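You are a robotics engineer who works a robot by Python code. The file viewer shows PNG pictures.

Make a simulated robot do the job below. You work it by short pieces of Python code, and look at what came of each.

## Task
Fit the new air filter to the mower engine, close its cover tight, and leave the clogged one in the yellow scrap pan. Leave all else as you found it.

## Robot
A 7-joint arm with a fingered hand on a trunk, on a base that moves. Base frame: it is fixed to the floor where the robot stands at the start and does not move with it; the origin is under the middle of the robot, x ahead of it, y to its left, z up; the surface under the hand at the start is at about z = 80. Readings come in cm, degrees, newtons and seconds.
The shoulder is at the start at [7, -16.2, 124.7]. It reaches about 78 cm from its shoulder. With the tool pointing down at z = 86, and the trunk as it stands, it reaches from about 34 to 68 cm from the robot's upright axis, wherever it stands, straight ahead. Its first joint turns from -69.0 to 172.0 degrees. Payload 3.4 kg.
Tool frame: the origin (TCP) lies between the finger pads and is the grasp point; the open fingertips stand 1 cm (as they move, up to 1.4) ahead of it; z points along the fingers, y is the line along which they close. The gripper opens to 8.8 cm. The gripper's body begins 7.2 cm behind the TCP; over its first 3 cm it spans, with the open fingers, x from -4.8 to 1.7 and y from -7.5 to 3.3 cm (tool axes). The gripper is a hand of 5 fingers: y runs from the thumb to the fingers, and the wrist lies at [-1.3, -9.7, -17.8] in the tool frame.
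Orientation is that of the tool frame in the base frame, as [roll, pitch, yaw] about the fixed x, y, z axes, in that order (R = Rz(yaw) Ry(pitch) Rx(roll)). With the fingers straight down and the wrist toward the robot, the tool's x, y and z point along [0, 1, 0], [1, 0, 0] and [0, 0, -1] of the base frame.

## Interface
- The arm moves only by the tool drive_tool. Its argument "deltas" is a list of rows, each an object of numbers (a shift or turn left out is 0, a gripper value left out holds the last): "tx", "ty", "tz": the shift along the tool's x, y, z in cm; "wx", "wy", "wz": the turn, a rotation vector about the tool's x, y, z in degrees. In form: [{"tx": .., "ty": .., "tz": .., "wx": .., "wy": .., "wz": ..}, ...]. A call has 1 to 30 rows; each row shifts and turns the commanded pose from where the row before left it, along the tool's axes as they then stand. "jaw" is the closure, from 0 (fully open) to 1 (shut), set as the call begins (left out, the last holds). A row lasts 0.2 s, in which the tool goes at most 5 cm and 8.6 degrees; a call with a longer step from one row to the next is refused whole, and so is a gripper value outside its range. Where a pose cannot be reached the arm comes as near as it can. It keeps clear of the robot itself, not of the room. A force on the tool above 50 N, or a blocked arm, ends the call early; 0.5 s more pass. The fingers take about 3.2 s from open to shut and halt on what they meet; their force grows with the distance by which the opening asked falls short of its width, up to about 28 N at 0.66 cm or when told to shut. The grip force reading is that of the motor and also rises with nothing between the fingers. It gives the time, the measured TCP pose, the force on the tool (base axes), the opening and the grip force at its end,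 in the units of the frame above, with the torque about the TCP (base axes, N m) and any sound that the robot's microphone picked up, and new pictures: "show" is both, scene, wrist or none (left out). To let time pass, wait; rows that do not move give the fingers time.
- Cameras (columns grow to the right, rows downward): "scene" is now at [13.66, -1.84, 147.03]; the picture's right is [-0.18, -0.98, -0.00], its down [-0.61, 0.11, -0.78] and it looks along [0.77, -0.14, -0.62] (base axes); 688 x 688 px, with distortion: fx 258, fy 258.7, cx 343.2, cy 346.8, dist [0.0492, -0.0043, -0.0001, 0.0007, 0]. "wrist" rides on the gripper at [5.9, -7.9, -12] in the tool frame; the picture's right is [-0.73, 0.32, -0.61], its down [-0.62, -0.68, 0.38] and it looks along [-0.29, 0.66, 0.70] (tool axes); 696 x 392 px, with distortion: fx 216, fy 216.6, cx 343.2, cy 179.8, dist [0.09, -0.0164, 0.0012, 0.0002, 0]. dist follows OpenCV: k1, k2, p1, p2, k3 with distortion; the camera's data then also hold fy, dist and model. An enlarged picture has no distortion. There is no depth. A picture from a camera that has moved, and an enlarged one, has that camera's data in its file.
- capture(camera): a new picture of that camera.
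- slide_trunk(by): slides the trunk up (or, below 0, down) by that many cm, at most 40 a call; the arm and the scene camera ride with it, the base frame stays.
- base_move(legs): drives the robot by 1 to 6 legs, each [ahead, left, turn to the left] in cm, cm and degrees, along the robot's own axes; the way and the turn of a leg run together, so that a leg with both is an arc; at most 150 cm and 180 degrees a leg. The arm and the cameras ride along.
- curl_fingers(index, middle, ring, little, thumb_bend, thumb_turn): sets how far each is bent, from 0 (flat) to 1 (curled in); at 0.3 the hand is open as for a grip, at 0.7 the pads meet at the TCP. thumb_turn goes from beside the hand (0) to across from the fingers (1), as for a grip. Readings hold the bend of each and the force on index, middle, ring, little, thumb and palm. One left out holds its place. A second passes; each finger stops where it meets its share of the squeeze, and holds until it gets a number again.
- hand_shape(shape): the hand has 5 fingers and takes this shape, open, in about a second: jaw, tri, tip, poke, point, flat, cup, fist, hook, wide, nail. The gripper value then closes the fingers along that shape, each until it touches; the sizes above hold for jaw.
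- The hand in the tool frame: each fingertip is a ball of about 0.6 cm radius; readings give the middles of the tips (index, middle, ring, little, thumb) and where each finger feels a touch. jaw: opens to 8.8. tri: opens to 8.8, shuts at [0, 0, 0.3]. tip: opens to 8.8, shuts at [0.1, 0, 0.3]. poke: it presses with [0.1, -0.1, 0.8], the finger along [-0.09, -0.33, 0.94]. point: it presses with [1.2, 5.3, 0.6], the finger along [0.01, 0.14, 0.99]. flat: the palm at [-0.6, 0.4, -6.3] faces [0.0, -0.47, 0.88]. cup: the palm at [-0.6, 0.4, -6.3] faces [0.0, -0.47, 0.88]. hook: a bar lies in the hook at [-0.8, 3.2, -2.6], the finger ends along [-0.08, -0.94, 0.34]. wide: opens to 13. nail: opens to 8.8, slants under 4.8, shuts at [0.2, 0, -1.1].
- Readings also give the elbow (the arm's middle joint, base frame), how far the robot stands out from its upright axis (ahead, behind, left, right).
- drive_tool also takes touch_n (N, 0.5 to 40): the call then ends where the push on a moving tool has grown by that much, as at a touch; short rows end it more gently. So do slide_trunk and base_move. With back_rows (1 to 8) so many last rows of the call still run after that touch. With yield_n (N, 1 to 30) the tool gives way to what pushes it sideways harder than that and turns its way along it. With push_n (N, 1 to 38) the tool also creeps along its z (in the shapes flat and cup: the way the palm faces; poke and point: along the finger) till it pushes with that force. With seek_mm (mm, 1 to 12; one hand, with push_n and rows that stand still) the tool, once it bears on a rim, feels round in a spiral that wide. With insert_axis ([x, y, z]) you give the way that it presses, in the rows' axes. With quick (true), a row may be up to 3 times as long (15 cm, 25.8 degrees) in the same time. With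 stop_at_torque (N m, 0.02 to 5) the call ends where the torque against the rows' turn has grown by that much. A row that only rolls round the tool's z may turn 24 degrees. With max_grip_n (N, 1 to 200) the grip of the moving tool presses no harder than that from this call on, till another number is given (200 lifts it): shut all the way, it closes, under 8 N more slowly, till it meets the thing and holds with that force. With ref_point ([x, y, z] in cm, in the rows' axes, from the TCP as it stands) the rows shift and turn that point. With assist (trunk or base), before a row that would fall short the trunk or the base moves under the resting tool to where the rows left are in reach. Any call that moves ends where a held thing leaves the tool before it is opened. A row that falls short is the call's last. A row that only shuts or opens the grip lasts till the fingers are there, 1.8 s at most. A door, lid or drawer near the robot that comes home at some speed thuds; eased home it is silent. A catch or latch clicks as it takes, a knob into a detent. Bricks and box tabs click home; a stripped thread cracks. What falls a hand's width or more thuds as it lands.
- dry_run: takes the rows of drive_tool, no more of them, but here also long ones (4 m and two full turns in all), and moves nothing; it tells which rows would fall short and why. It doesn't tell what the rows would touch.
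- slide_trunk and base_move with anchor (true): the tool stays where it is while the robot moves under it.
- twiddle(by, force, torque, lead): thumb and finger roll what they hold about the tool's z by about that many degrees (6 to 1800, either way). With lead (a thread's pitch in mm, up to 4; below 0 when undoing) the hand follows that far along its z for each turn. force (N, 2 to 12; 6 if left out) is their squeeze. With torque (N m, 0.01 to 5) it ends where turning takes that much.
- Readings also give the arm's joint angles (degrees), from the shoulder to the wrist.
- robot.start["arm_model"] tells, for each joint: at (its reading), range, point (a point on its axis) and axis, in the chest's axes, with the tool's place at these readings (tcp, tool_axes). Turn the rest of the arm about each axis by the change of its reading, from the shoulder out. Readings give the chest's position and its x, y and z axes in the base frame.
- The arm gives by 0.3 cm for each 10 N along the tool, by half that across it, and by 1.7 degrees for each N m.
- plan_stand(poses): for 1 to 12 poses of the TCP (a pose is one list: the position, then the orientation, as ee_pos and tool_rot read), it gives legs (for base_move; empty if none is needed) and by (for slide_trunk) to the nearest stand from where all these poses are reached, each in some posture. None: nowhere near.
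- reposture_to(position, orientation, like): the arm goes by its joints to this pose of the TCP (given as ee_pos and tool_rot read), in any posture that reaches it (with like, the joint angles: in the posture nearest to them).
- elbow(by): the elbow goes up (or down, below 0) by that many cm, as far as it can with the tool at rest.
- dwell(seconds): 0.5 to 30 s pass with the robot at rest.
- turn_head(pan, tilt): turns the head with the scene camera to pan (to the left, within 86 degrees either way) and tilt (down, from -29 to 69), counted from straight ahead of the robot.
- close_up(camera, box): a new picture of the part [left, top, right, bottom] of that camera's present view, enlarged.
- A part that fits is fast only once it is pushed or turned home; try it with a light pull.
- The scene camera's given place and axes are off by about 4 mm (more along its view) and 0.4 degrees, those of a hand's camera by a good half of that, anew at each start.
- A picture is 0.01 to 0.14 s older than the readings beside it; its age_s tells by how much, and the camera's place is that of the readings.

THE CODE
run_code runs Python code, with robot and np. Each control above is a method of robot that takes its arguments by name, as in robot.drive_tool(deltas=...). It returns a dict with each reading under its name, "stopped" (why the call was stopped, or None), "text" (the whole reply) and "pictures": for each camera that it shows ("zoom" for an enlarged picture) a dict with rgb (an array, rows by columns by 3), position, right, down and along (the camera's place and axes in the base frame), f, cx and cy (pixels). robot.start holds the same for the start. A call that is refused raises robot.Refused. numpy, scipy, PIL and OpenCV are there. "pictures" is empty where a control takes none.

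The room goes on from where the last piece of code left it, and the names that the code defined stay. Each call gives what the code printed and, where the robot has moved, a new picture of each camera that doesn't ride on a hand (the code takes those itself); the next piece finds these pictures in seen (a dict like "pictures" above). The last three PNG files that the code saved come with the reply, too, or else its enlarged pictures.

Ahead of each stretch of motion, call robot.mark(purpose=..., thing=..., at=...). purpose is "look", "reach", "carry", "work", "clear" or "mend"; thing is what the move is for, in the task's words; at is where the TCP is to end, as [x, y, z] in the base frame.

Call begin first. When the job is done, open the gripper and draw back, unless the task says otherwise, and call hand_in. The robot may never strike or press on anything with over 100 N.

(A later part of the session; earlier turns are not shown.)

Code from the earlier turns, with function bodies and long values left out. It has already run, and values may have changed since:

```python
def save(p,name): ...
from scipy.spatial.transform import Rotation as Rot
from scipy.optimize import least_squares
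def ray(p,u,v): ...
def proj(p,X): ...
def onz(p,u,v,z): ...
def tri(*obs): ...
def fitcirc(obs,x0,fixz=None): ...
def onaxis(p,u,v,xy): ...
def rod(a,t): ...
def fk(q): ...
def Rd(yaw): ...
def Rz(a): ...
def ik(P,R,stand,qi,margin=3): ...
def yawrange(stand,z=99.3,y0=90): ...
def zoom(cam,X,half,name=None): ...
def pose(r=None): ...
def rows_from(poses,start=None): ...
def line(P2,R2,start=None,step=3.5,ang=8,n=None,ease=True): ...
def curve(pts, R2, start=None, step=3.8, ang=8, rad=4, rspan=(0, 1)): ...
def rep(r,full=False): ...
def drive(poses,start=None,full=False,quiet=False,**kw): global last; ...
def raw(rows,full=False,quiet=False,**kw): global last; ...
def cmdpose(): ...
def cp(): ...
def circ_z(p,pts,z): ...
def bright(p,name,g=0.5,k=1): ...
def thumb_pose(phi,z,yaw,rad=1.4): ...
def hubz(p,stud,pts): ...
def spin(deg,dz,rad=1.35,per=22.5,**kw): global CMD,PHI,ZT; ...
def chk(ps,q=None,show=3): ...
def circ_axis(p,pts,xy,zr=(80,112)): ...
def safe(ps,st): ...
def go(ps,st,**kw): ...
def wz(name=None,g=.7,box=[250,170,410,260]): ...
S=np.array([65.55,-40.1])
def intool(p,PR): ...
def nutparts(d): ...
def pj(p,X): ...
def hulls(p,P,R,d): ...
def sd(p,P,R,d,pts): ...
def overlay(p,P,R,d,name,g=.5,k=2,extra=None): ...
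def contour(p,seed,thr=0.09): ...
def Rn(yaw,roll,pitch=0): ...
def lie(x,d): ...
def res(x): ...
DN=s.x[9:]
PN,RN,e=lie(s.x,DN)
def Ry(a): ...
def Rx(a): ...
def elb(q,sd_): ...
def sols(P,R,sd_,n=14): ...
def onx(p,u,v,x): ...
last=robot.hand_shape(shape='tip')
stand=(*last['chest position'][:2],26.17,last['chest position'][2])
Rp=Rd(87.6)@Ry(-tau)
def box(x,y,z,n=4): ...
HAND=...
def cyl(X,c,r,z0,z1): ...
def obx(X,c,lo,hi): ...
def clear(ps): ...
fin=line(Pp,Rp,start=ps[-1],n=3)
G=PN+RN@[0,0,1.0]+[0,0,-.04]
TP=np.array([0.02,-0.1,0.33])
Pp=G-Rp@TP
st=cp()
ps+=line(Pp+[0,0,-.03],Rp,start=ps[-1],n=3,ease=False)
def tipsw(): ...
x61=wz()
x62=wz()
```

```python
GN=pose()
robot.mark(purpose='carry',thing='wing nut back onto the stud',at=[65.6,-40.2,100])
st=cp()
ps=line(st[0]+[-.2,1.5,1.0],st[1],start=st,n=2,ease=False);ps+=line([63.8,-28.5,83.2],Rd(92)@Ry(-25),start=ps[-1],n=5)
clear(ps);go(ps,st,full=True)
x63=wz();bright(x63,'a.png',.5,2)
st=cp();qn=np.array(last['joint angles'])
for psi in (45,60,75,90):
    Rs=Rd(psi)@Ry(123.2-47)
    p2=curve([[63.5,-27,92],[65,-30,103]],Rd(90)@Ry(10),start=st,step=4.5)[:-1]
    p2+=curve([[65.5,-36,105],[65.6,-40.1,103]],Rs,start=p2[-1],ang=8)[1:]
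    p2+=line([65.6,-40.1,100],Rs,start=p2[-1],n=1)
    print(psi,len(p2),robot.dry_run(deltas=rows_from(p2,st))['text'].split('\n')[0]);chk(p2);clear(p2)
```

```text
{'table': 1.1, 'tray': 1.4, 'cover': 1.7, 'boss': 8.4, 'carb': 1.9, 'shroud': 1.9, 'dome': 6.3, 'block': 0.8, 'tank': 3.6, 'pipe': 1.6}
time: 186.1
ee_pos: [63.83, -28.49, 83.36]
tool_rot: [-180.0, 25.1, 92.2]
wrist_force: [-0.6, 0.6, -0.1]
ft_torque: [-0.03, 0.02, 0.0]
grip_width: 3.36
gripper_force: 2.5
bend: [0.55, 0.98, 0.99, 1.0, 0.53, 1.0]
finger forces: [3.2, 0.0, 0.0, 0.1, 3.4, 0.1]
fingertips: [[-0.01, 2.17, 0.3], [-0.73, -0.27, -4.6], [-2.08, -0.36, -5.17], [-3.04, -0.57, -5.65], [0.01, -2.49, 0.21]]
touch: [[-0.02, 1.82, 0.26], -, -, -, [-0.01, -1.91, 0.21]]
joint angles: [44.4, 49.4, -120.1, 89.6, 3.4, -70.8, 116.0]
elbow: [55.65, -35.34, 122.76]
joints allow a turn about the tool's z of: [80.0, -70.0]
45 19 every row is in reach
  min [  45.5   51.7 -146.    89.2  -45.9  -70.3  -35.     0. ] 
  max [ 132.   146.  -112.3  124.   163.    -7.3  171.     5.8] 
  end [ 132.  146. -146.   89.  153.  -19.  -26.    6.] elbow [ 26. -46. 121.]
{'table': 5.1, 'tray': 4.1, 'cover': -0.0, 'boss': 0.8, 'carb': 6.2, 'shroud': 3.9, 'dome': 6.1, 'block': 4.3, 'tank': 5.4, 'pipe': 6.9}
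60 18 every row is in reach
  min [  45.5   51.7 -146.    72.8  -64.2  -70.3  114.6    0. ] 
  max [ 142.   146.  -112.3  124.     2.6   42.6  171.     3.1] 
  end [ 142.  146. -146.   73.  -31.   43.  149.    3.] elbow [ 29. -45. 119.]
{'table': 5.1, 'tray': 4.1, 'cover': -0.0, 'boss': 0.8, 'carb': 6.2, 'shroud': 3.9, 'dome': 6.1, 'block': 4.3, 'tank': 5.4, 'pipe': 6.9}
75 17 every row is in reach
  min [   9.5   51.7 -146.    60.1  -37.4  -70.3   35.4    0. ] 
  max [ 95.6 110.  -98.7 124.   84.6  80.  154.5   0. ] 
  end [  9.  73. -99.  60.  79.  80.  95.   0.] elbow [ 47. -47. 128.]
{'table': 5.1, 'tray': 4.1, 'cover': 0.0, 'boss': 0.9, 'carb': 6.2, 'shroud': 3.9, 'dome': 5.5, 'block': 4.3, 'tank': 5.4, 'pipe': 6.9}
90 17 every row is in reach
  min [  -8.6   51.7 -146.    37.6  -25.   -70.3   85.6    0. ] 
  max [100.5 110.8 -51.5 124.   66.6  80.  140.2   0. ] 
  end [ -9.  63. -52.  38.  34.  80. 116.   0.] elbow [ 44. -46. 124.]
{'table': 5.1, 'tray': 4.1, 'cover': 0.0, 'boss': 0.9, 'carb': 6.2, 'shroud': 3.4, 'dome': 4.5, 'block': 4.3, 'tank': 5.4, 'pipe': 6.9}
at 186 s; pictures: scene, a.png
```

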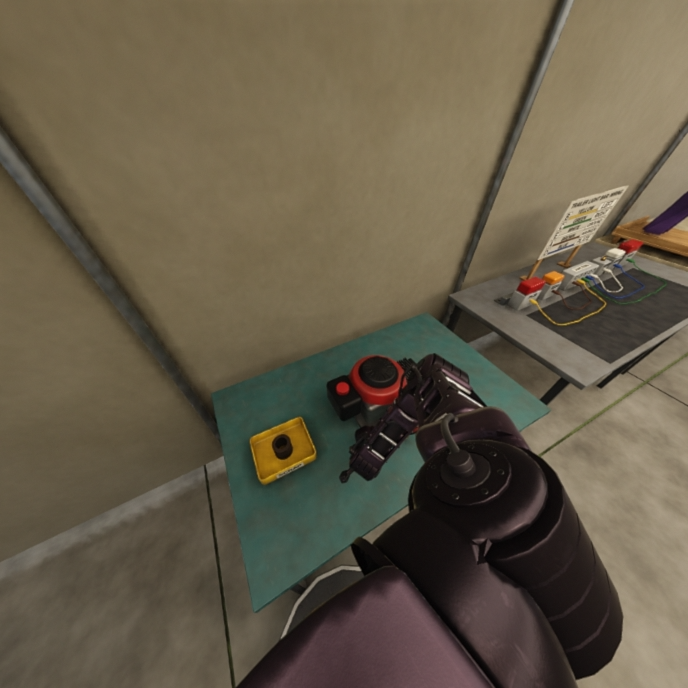

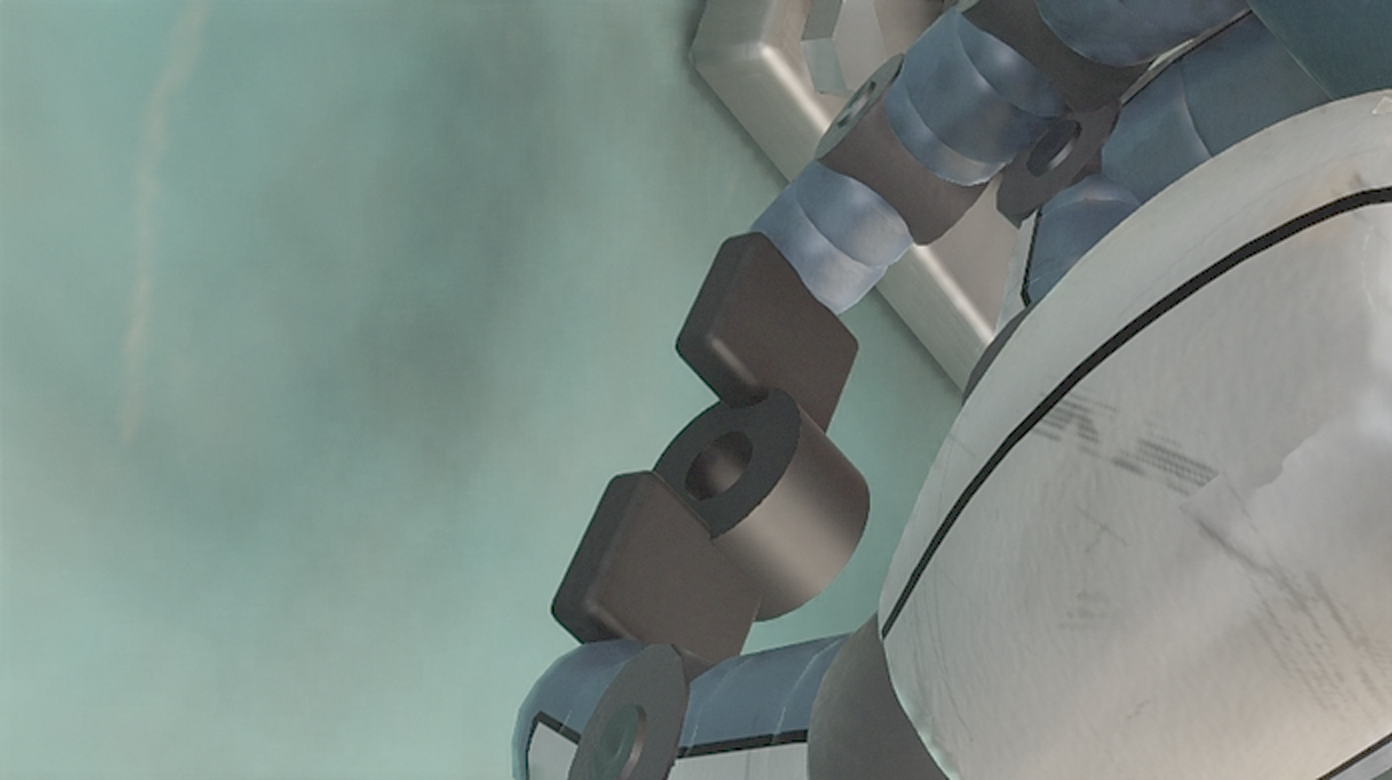

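```python
def fitnut(obs,P0,R0,prior=None,wr=0.5):
    def res(x):
        R=Rot.from_rotvec(x[3:]).as_matrix()@R0;r=[sd(p,x[:3],R,DN,c) for p,c in obs]
        if prior: r.append(prior(x[:3],R))
        return np.concatenate(r+[wr*x[3:]])
    s=least_squares(res,np.r_[P0,0,0,0],loss='soft_l1');print('fit err',np.abs(s.fun).mean().round(2))
    return s.x[:3],Rot.from_rotvec(s.x[3:]).as_matrix()@R0
c63=np.array([(676,347),(700,292),(727,238),(755,233),(858,345),(843,390),(698,378),(685,428),(660,457),(622,474),(608,485),(580,545),(552,608),(568,631),(848,455),(869,500),(860,545),(835,580),(800,608),(765,620),(751,635)])/2
t63=intool(x63,pose());print(t63['position'])
Pn_t,Rn_t=fitnut([(t63,c63)],GN[1].T@(PN-GN[0]),GN[1].T@RN,prior=lambda P,R:20*np.array([(P+R@[0,0,1])[1]+0.12]))
print(Pn_t,Rn_t,'was',GN[1].T@(PN-GN[0]),(GN[1].T@RN)[:,2])
TILT=np.degrees(np.arctan2(Rn_t[0,2],-Rn_t[2,2]));print(TILT)
stand0=stand
for cz in (125,130):
  stand=(*stand0[:3],cz)
  for psi in (80,95):
    Rs=Rd(psi)@Ry(TILT);a=(np.array([63.5,-26.5,88]),Rd(100))
    qa,e=ik(*a,stand,np.array([65,90,-118,125,0,-50,100.]))
    p2=curve([[64.5,-27,96],[65,-30,103]],Rd(98)@Ry(30),start=a,step=3)[:-2]
    p2+=curve([[65.5,-36,105],[65.6,-40.1,103]],Rs,start=p2[-1],ang=6)[1:]
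    p2+=line([65.6,-40.1,100],Rs,start=p2[-1],n=1)
    print(cz,psi,len(p2));chk(p2,qa);clear(p2[:-1])
stand=stand0
```

```text
[  5.93  -7.89 -11.91]
fit err 0.45
[-0.88 -0.12  0.64] [[ 0.01  0.21  0.98]
 [ 1.   -0.01 -0.  ]
 [ 0.01  0.98 -0.21]] was [-0.84 -0.03  0.51] [ 0.97  0.   -0.24]
77.5965541878633
125 80 18
  min [  30.9   90.9 -116.2   88.2    5.8  -48.6   69.     0. ] 
  max [ 68.4 118.  -81.8 132.4  65.2  71.5 100.4   0. ] 
  end [  33.  100. -110.   88.   65.   72.   98.    0.] elbow [ 45. -51. 127.]
{'table': 10.1, 'tray': 4.5, 'cover': 2.2, 'boss': 2.2, 'carb': 7.0, 'shroud': 2.6, 'dome': 5.0, 'block': 4.2, 'tank': 5.1, 'pipe': 8.2}
125 95 17
  min [  18.3   90.9 -116.2   73.6    5.8  -48.6   69.     0. ] 
  max [ 68.4 117.8 -75.3 132.4  54.6  80.  110.6   0. ] 
  end [ 21.  95. -96.  74.  51.  80. 109.   0.] elbow [ 47. -50. 125.]
{'table': 10.1, 'tray': 4.5, 'cover': 2.2, 'boss': 2.3, 'carb': 7.0, 'shroud': 2.6, 'dome': 5.0, 'block': 4.2, 'tank': 5.1, 'pipe': 8.2}
130 80 18
  min [  53.    83.2 -146.    79.    -5.1  -47.4   95.8    0. ] 
  max [ 82.6 113.2 -96.5 126.2  69.9  76.9 111.5   0. ] 
  end [  63.   91. -146.   79.   70.   77.   96.    0.] elbow [ 47. -50. 127.]
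{'table': 10.1, 'tray': 4.5, 'cover': 2.2, 'boss': 2.2, 'carb': 7.0, 'shroud': 2.6, 'dome': 5.0, 'block': 4.2, 'tank': 5.1, 'pipe': 8.2}
130 95 17
  min [ -25.3   83.2 -135.2   63.1   -5.1  -47.4   96.3    0. ] 
  max [ 63.6 109.8 -46.5 126.2  49.4  80.  111.5   0. ] 
  end [-25.  84. -46.  63.  46.  80. 111.   0.] elbow [ 46. -50. 125.]
{'table': 10.1, 'tray': 4.5, 'cover': 2.2, 'boss': 2.3, 'carb': 7.0, 'shroud': 2.6, 'dome': 5.0, 'block': 4.2, 'tank': 5.1, 'pipe': 8.2}
at 186 s; pictures: none, as the robot has not moved
```

```python
def held():
    if not(2.9<last['grip_width']<3.8 and last['finger forces'][0]>1.2): raise Exception('grip changed')
st=cp();go(line([63.5,-26.5,87],Rd(100),start=st,ang=7),st);held()
last=robot.slide_trunk(by=-15,anchor=True);rep(last);held()
stand=(*last['chest position'][:2],26.17,last['chest position'][2]);qn=np.array(last['joint angles']);print(stand,qn)
x64=wz();bright(x64,'a.png',.5)
def nutpose(Pb,psi,Pn_t,Rn_t):
    R=Rz(psi-90)@Rn_t.T;return np.array(Pb)-R@Pn_t,R
S=np.array([65.58,-40.1])
Ps,Rs=nutpose([*S,101.2],75,Pn_t,Rn_t);print(Ps,Rs)
st=cp()
p2=curve([[64.5,-27,96],[65,-30,103]],Rd(98)@Ry(30),start=st,step=2.8)[:-2]
p2+=curve([[65.5,-37,104.5],Ps],Rs,start=p2[-1],ang=6)[1:]
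print(len(p2),robot.dry_run(deltas=rows_from(p2+[(Ps-[0,0,2.5],Rs)],st))['text']);chk(p2);clear(p2)
```

```text
t 187.6 [63.6, -26.59, 87.07] [-179.9, 0.1, 100.1] F [0.0, 1.0, 0.8] T [-0.01, 0.02, 0.01] w 3.36 ff [3.4, 0.0, 0.0, 0.0, 3.3, 0.0] stop None {'touch': [[-0.06, 1.78, 0.29], None, None, None, [0.05, -2.02, 0.21]], "joints allow a turn about the tool's z of": [90.0, -40.0]}
t 190.3 [63.49, -26.57, 87.17] [-180.0, 0.2, 100.0] F [0.1, -0.1, -0.1] T [-0.02, -0.04, 0.0] w 3.36 ff [3.3, 0.1, 0.0, 0.0, 3.2, 0.0] stop None {'touch': [[-0.08, 1.75, 0.32], None, None, None, [-0.03, -2.0, 0.23]]}
(19.79, -10.8, 26.17, 124.52) [  62.3   88.7 -114.1  130.1    3.2  -51.2  101. ]
[ 65.58 -40.56 102.2 ] [[ 0.06  0.96  0.26]
 [ 0.21 -0.27  0.94]
 [ 0.98 -0.   -0.21]]
17 every row is in reach
fingertips at the last pose, as now bent (base frame): [[67.8, -40.9, 99.7], [64.1, -44.9, 100.0], [63.7, -45.8, 98.8], [63.5, -46.3, 98.0], [63.3, -39.7, 99.7]]
  min [  37.2   90.6 -114.    95.9    4.6  -47.9   72.8    0. ] 
  max [ 64.8 118.5 -81.  132.   66.1  64.6 100.4   0. ] 
  end [  42.  108. -114.   96.   66.   65.   97.    0.] elbow [ 41. -52. 129.]
{'table': 9.1, 'tray': 4.3, 'cover': 1.4, 'boss': 2.3, 'carb': 6.6, 'shroud': 2.5, 'dome': 5.0, 'block': 4.2, 'tank': 5.2, 'pipe': 7.8}
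at 190 s; pictures: scene, a.png
```

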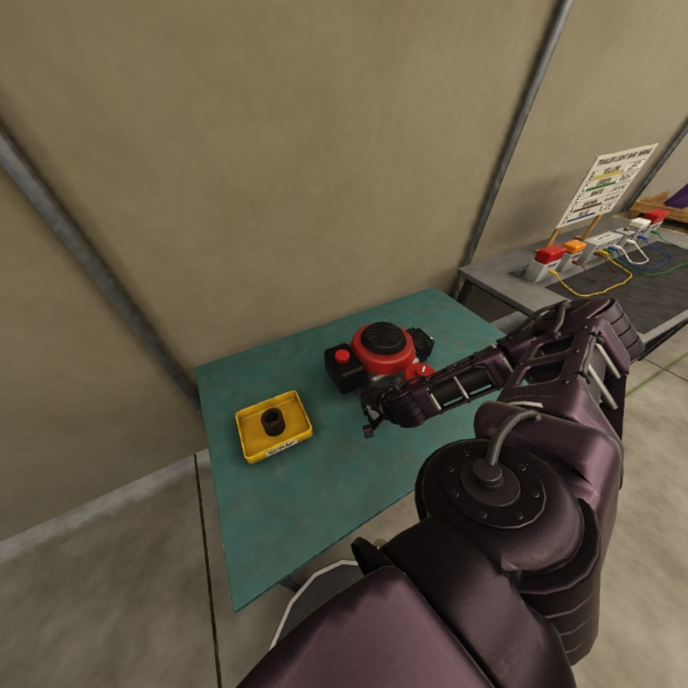

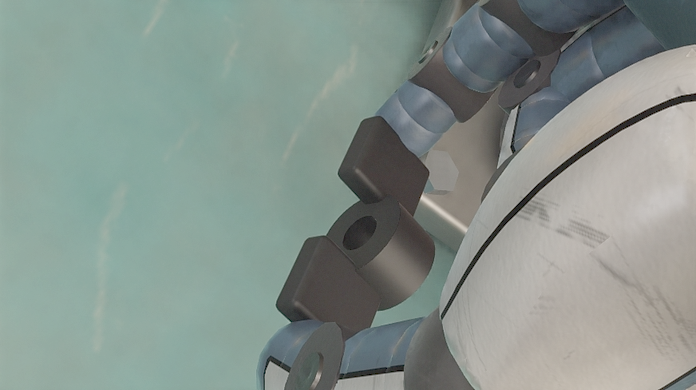

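```python
p2=curve([[64.5,-27,96],[65,-30,103.5]],Rd(98)@Ry(30),start=st,step=2.5)[:-2]
p2+=curve([[65.5,-37,105.3],Ps],Rs,start=p2[-1],ang=5.5)[1:]
print('stud',min(cyl(HAND@R.T+P,S,.5,98,100) for P,R in p2));clear(p2)
go(p2+[p2[-1]],st,full=True);held()
x65=wz();bright(x65,'a.png',.5,2);x66=zoom('scene',[*S,101],20);bright(x66,'b.png',.55,1.5)
```

```text
stud 2.151087883820482
{'table': 9.0, 'tray': 4.3, 'cover': 1.4, 'boss': 2.4, 'carb': 6.6, 'shroud': 2.6, 'dome': 5.1, 'block': 4.2, 'tank': 5.1, 'pipe': 7.8}
time: 195.1
ee_pos: [65.68, -40.41, 102.13]
tool_rot: [-177.8, -77.5, 72.1]
wrist_force: [0.4, -0.1, 0.3]
ft_torque: [0.0, -0.02, 0.02]
grip_width: 3.36
gripper_force: 3.4
bend: [0.55, 0.98, 0.99, 1.0, 0.53, 1.0]
finger forces: [3.3, 0.1, 0.0, 0.0, 3.3, 0.0]
fingertips: [[-0.01, 2.17, 0.3], [-0.73, -0.27, -4.6], [-2.08, -0.36, -5.17], [-3.04, -0.57, -5.65], [-0.08, -2.47, 0.27]]
touch: [[-0.03, 1.78, 0.26], -, -, -, [-0.06, -1.98, 0.23]]
joint angles: [21.4, 106.6, -100.2, 97.2, 72.7, 70.8, 94.1]
elbow: [44.22, -50.35, 129.81]
joints allow a turn about the tool's z of: [70.0, -20.0]
at 195 s; pictures: scene, a.png, b.png
```

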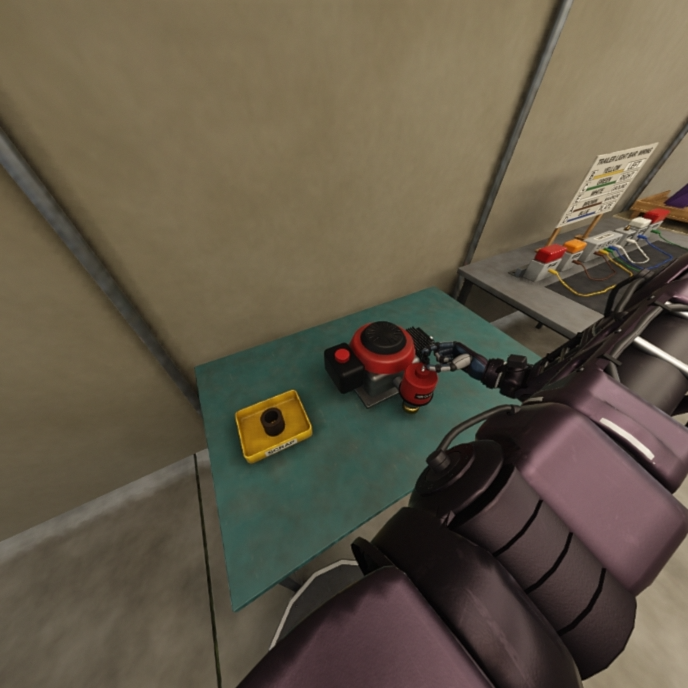

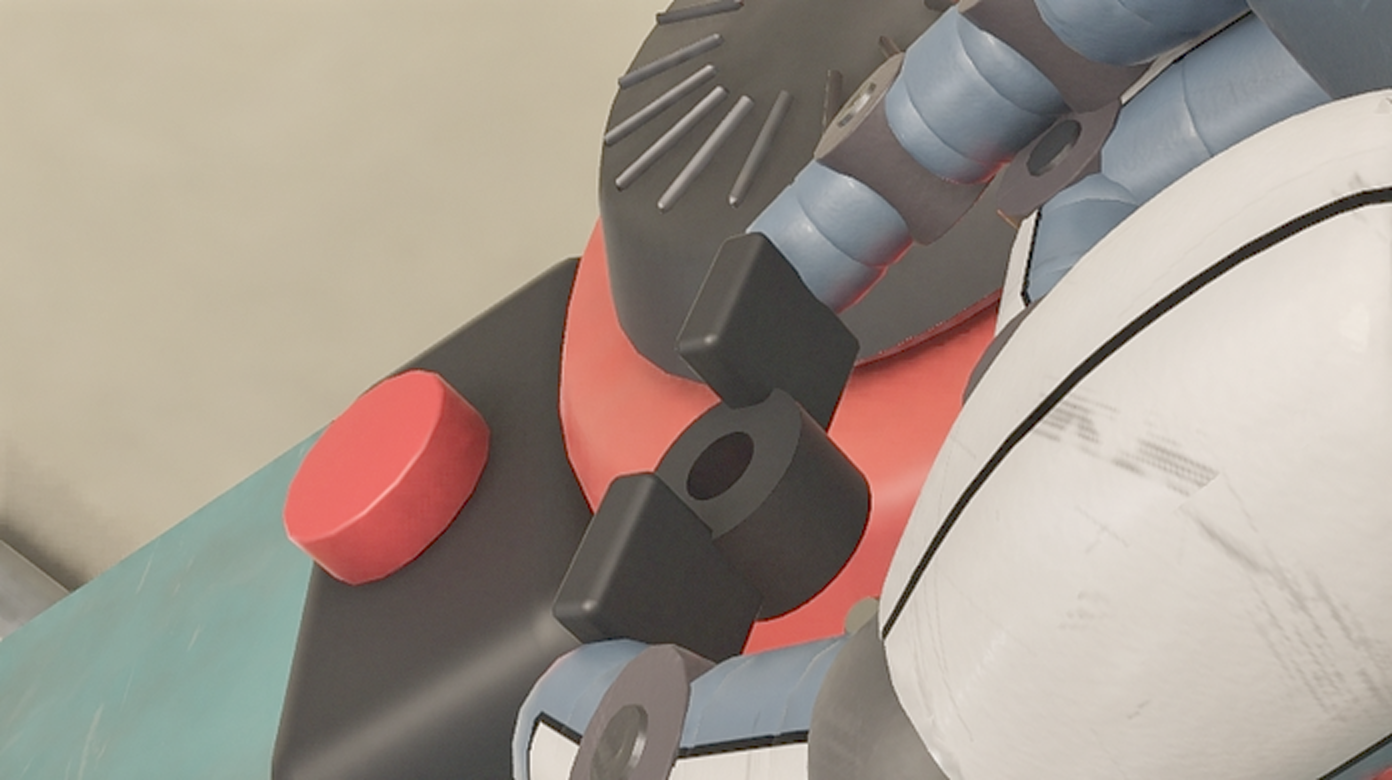

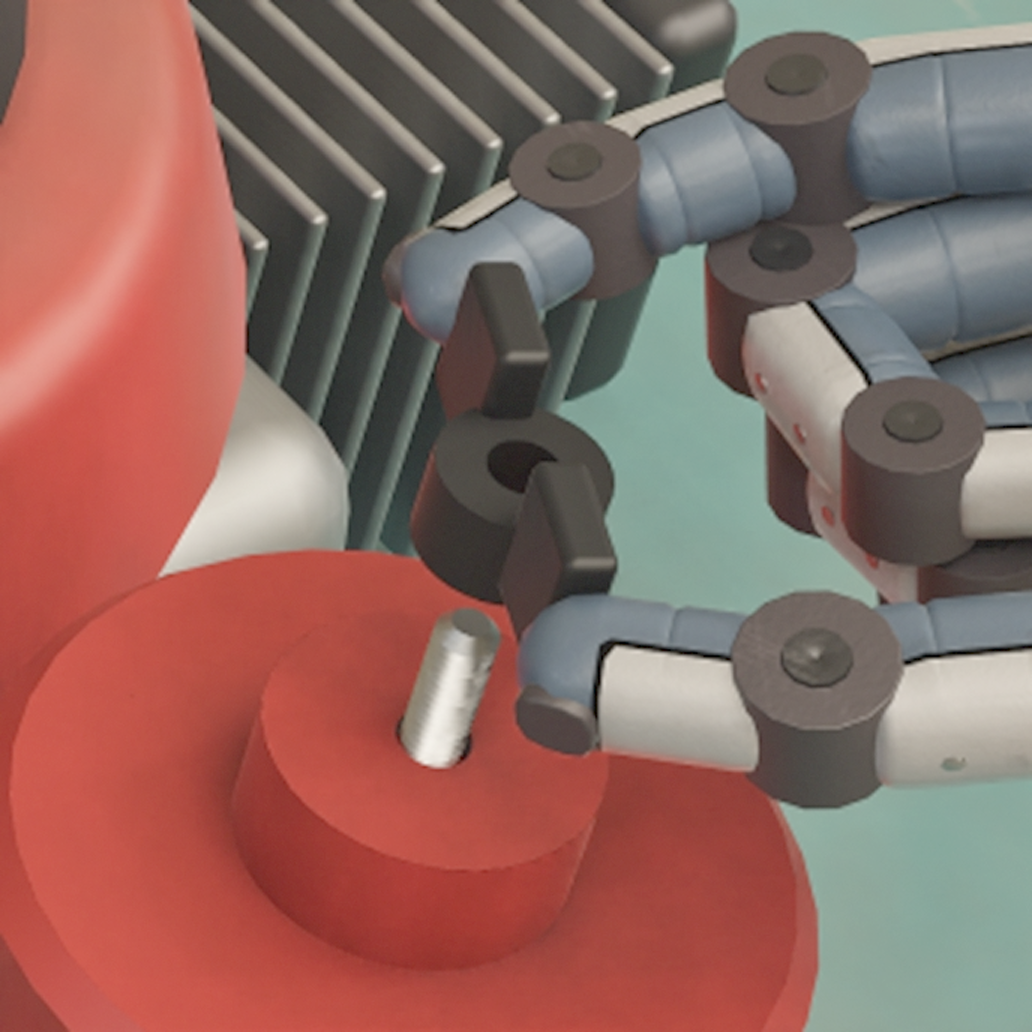

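```python
def rel(w,sc,sw,ss):
    X,e=tri((w,*sw),(sc,*ss));o,d=ray(w,*sw);Xw=o+d*((X-o)@d);o,d=ray(sc,*ss);Xs=o+d*((X-o)@d)
    q=dict(sc);q['position']=np.array(sc['position'])+Xw-Xs;return Xw,q
Xs,q66=rel(x65,x66,(431,308.5),(472/1.5,626/1.5));print('stud',Xs)
print('hole top',tri((x65,360,232.5),(q66,522/1.5,464/1.5)))
c66=np.array([(472,266),(500,263),(521,266),(535,312),(549,358),(453,325),(437,375),(430,460),(412,525),(425,565),(460,592),(495,601),(560,417),(595,443),(613,480),(603,525),(616,567),(512,625)])/1.5
P,R=pose()
Pw,Rw=fitnut([(x65,c63+[.5,0]),(q66,c66)],P+R@Pn_t,R@Rn_t);print(Pw,Rw,Pw-Xs)
overlay(q66,Pw,Rw,DN,'b.png',k=1,extra=c66)
```

```text
stud [ 65.73 -40.    99.72]
hole top (array([ 65.8 , -40.03, 101.86]), [0.0, 0.0])
fit err 1.21
[ 65.77 -40.03 100.82] [[ 0.96  0.27  0.01]
 [-0.27  0.96  0.01]
 [-0.   -0.01  1.  ]] [ 0.05 -0.03  1.1 ]
at 195 s; pictures: b.png
```

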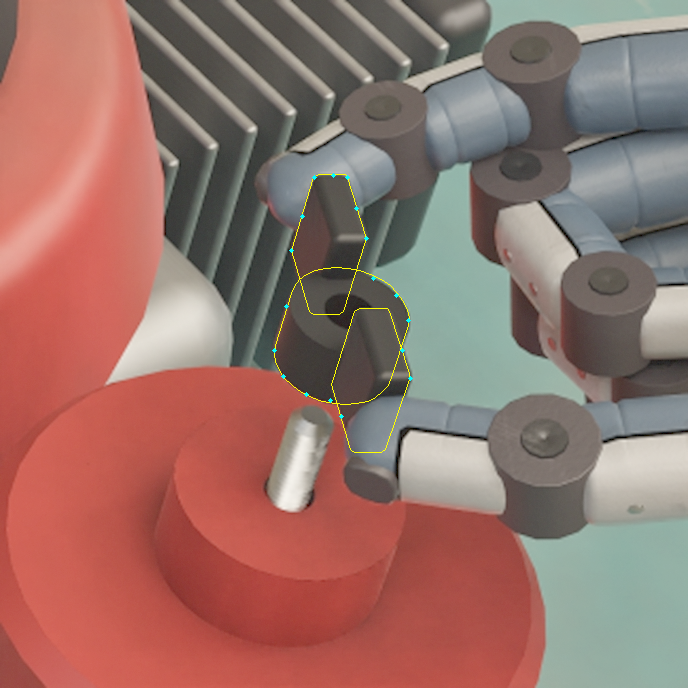

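```python
def shift(v,n,**kw):
    t=pose()[1].T@np.array(v)/n
    return raw([dict(tx=float(t[0]),ty=float(t[1]),tz=float(t[2]))]*n,**kw)
shift([-.03,.02,-.9],5);held()
x65=wz();bright(x65,'a.png',.5,2);x66=zoom('scene',[*S,100.5],20);bright(x66,'b.png',.55,1.5)
```

```text
t 196.5 [65.7, -40.7, 101.26] [-178.7, -77.5, 73.0] F [-1.0, -0.5, 0.6] T [0.01, 0.0, 0.0] w 3.36 ff [3.2, 0.0, 0.1, 0.0, 3.3, 0.0] stop None {'touch': [[-0.04, 1.85, 0.34], None, None, None, [-0.04, -2.03, 0.23]], "joints allow a turn about the tool's z of": [60.0, -10.0]}
at 197 s; pictures: scene, a.png, b.png
```

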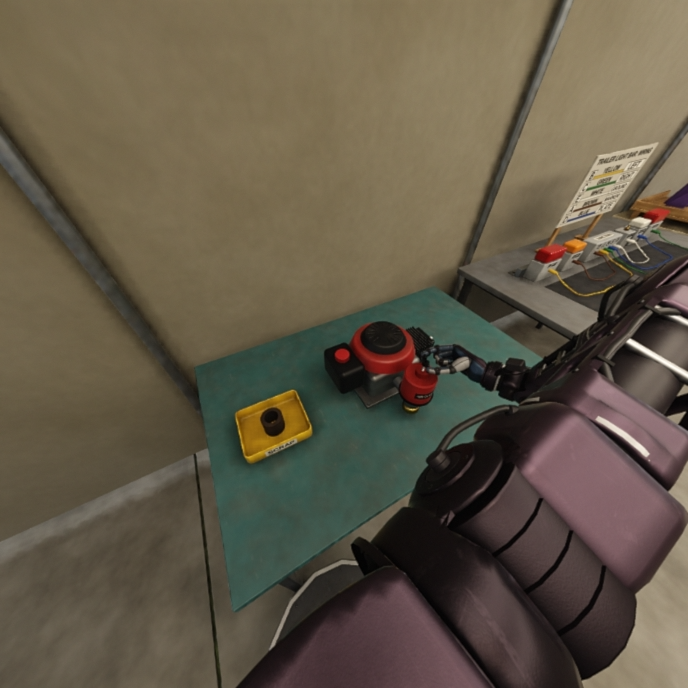

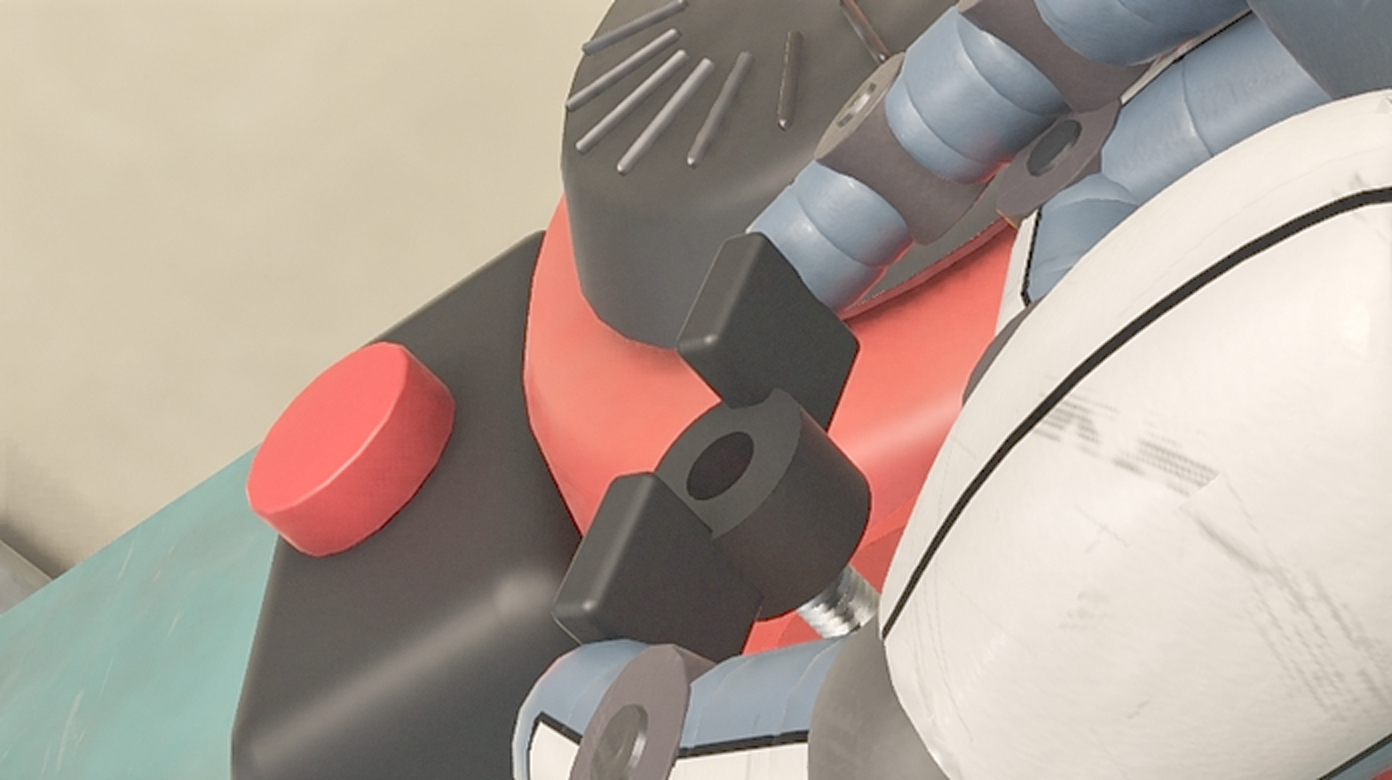

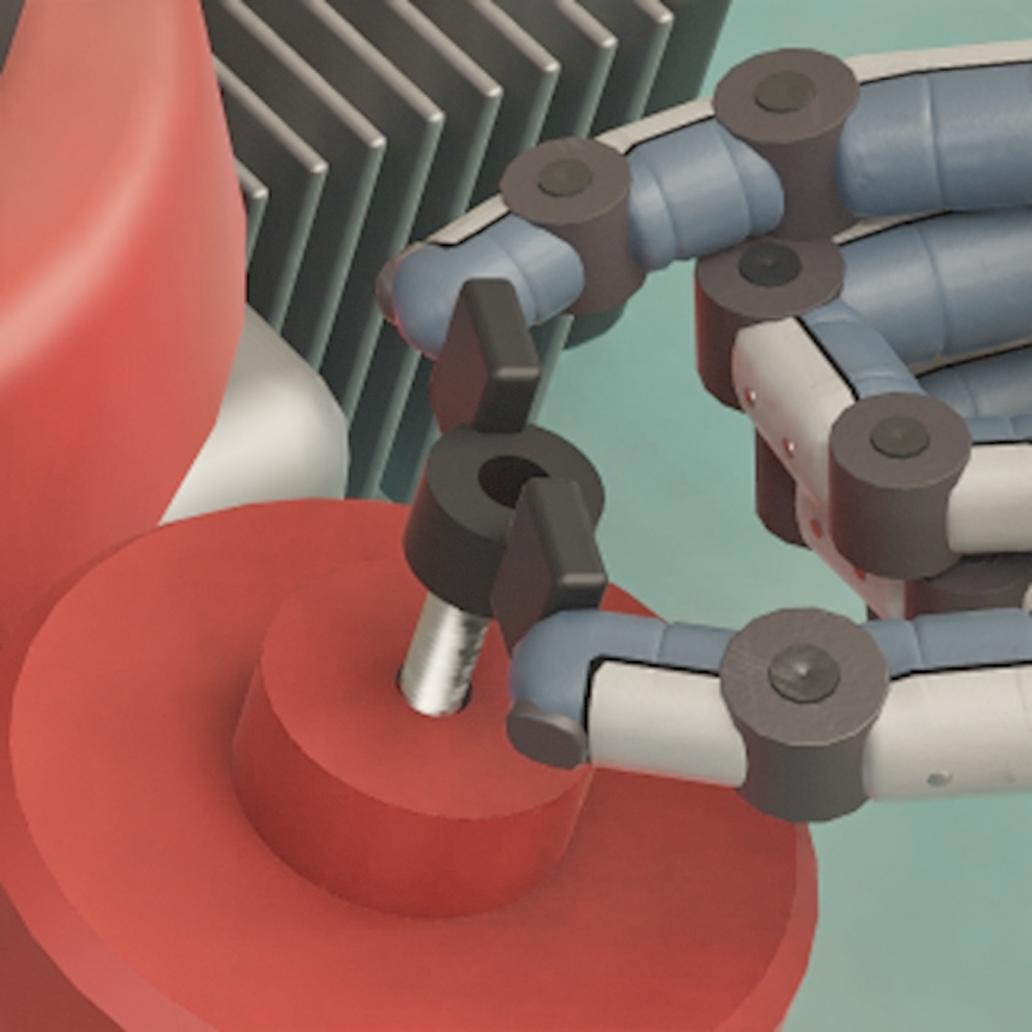

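```python
def offs(obs):
    A=[];b=[]
    for p,stud,nut in obs:
        o,d=ray(p,*stud);nn=np.cross(d,[0,0,1]);nn/=np.linalg.norm(nn)
        o,d2=ray(p,*nut);L=np.linalg.norm(np.array([*S,101.2])-o)
        A.append(nn[:2]);b.append(L*d2@nn)
    return np.linalg.solve(A,b),np.array(b)
print(offs([(x65,(411,294),(360,232.5)),(x66,(472/1.5,574/1.5),(514/1.5,479/1.5))]))
print(offs([(x65,(426,311),(360,232.5)),(x66,(436/1.5,688/1.5),(514/1.5,479/1.5))]))
print(cp()[0],intool(x65,pose())['position'])
```

```text
(array([ 0.03, -0.14]), array([0.13, 0.09]))
(array([ 0.06, -0.15]), array([0.15, 0.07]))
[ 65.56 -40.54 101.32] [  5.93  -8.07 -12.09]
at 197 s; pictures: scene
```

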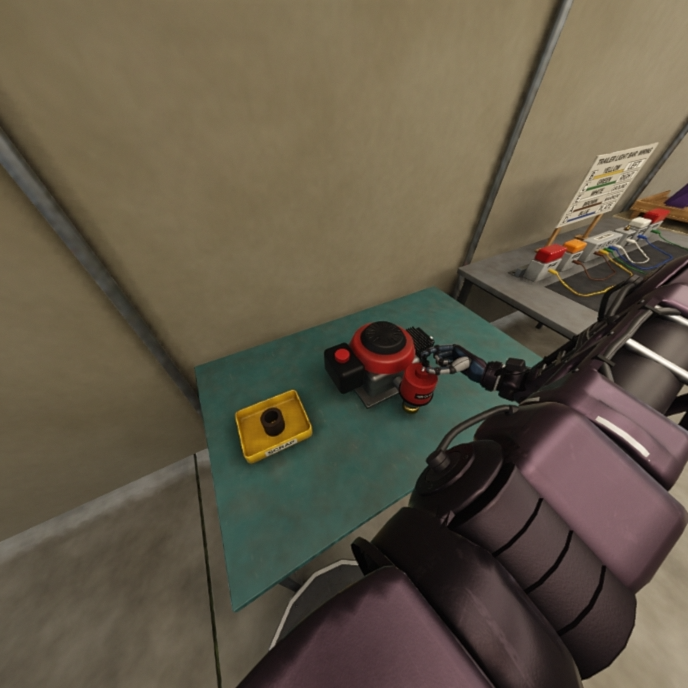

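```python
def shifts(vs,**kw):
    R=pose()[1]
    return raw([dict(zip(('tx','ty','tz'),map(float,R.T@np.array(v)))) for v in vs],**kw)
shifts([[-.03,.08,-.04],[-.01,.04,-.07],[0,0,-.1],[0,0,-.12],[0,0,-.12],[0,0,-.12]],touch_n=3);held()
x65=wz();bright(x65,'a.png',.5,2);x66=zoom('scene',[*S,100.5],20);bright(x66,'b.png',.55,1.5)
```

```text
t 198.1 [65.55, -40.35, 100.81] [-177.8, -77.5, 72.3] F [0.9, 0.1, 0.3] T [-0.01, 0.0, -0.01] w 3.36 ff [3.3, 0.1, 0.0, 0.0, 3.1, 0.0] stop None {'touch': [[0.0, 1.76, 0.3], None, None, None, [-0.08, -2.07, 0.24]], "joints allow a turn about the tool's z of": [70.0, -10.0]}
at 198 s; pictures: scene, a.png, b.png
```

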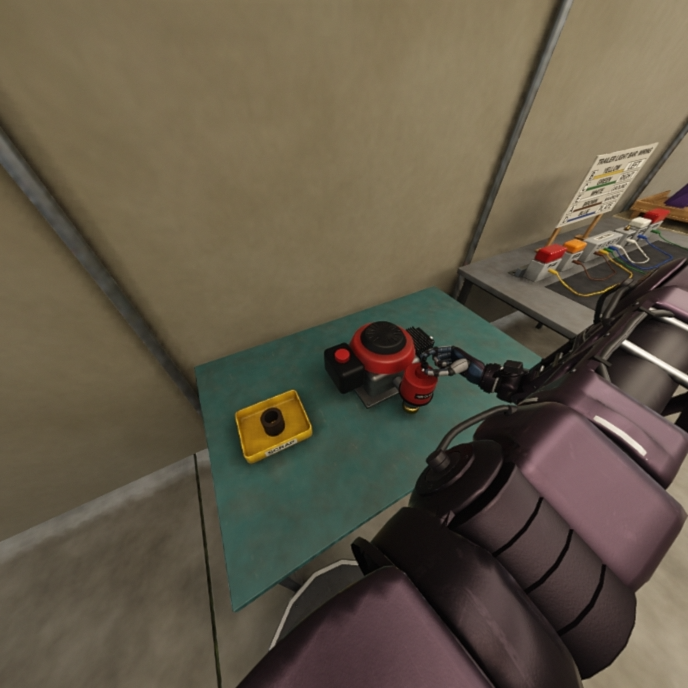

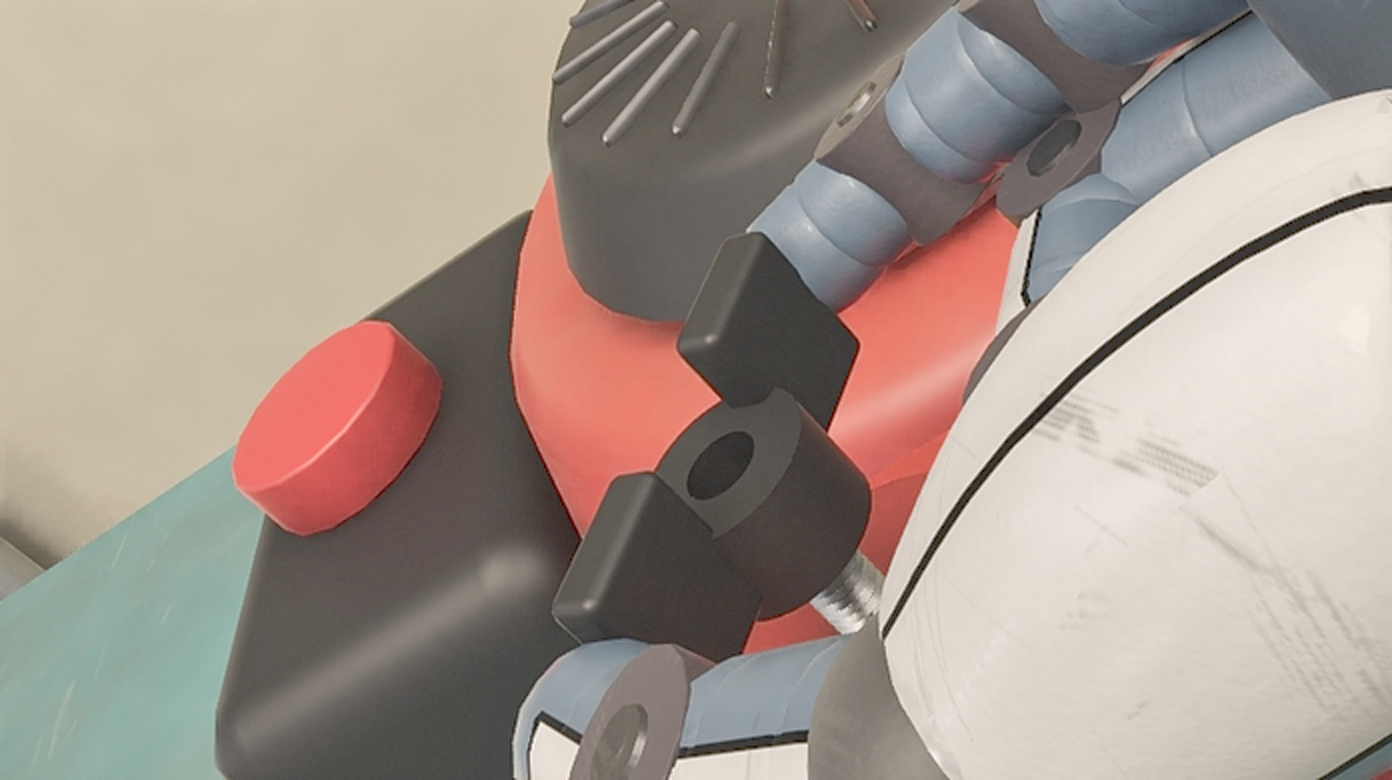

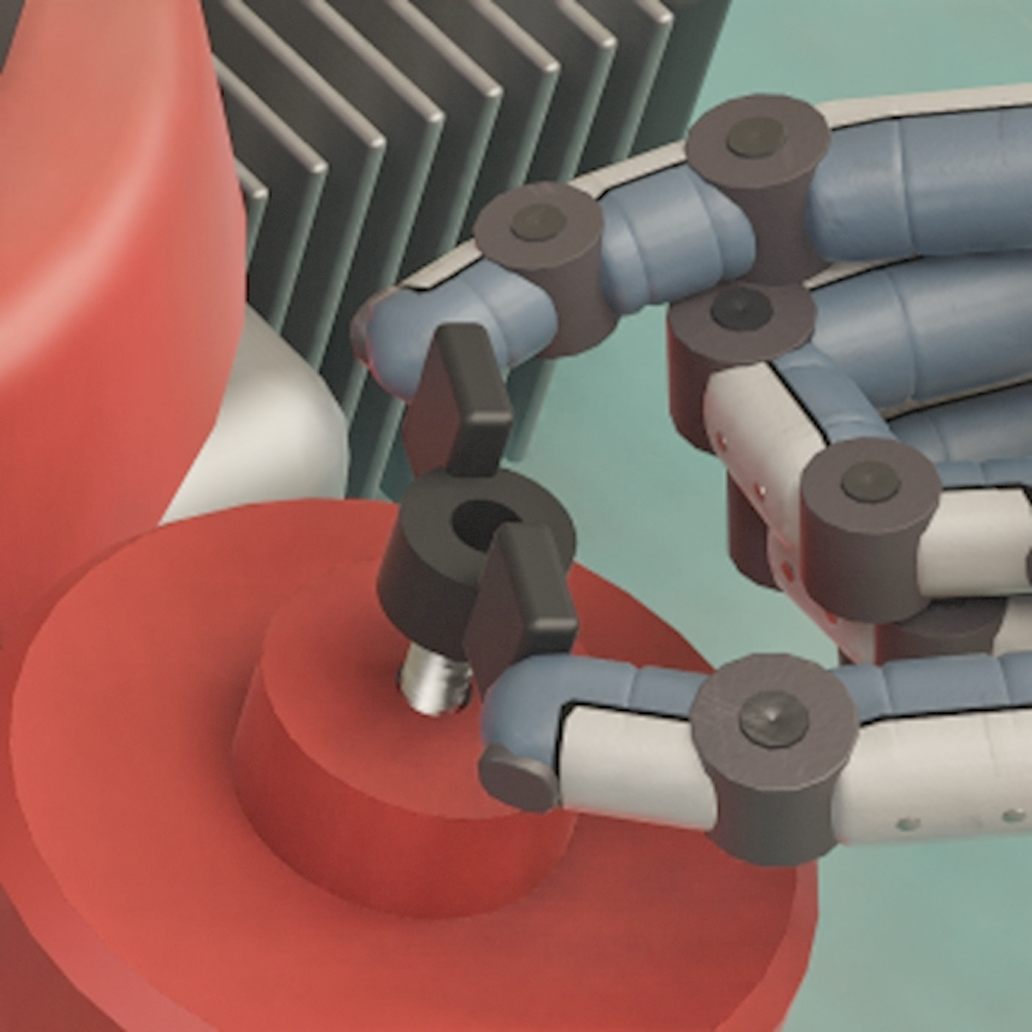

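```python
print(offs([(x65,(420,289),(360,232.5)),(x66,(472/1.5,574/1.5),(486/1.5,524/1.5))]))
shifts([[.02,0,-.15],[.01,0,-.15]]+[[0,0,-.14]]*4,touch_n=2.5);held()
x65=wz();bright(x65,'a.png',.5,2);x66=zoom('scene',[*S,100.5],20);bright(x66,'b.png',.55,1.5)
```

```text
(array([-0.01,  0.04]), array([-0.04, -0.02]))
t 199.6 [65.59, -40.34, 99.88] [-178.2, -77.5, 72.6] F [0.2, -0.3, 0.7] T [0.0, -0.03, 0.0] w 3.43 ff [3.5, 0.1, 0.0, 0.0, 3.1, 0.0] stop None {'touch': [[-0.02, 1.84, 0.35], None, None, None, [-0.11, -1.93, 0.14]], "joints allow a turn about the tool's z of": [60.0, -10.0]}
at 200 s; pictures: scene, a.png, b.png
```

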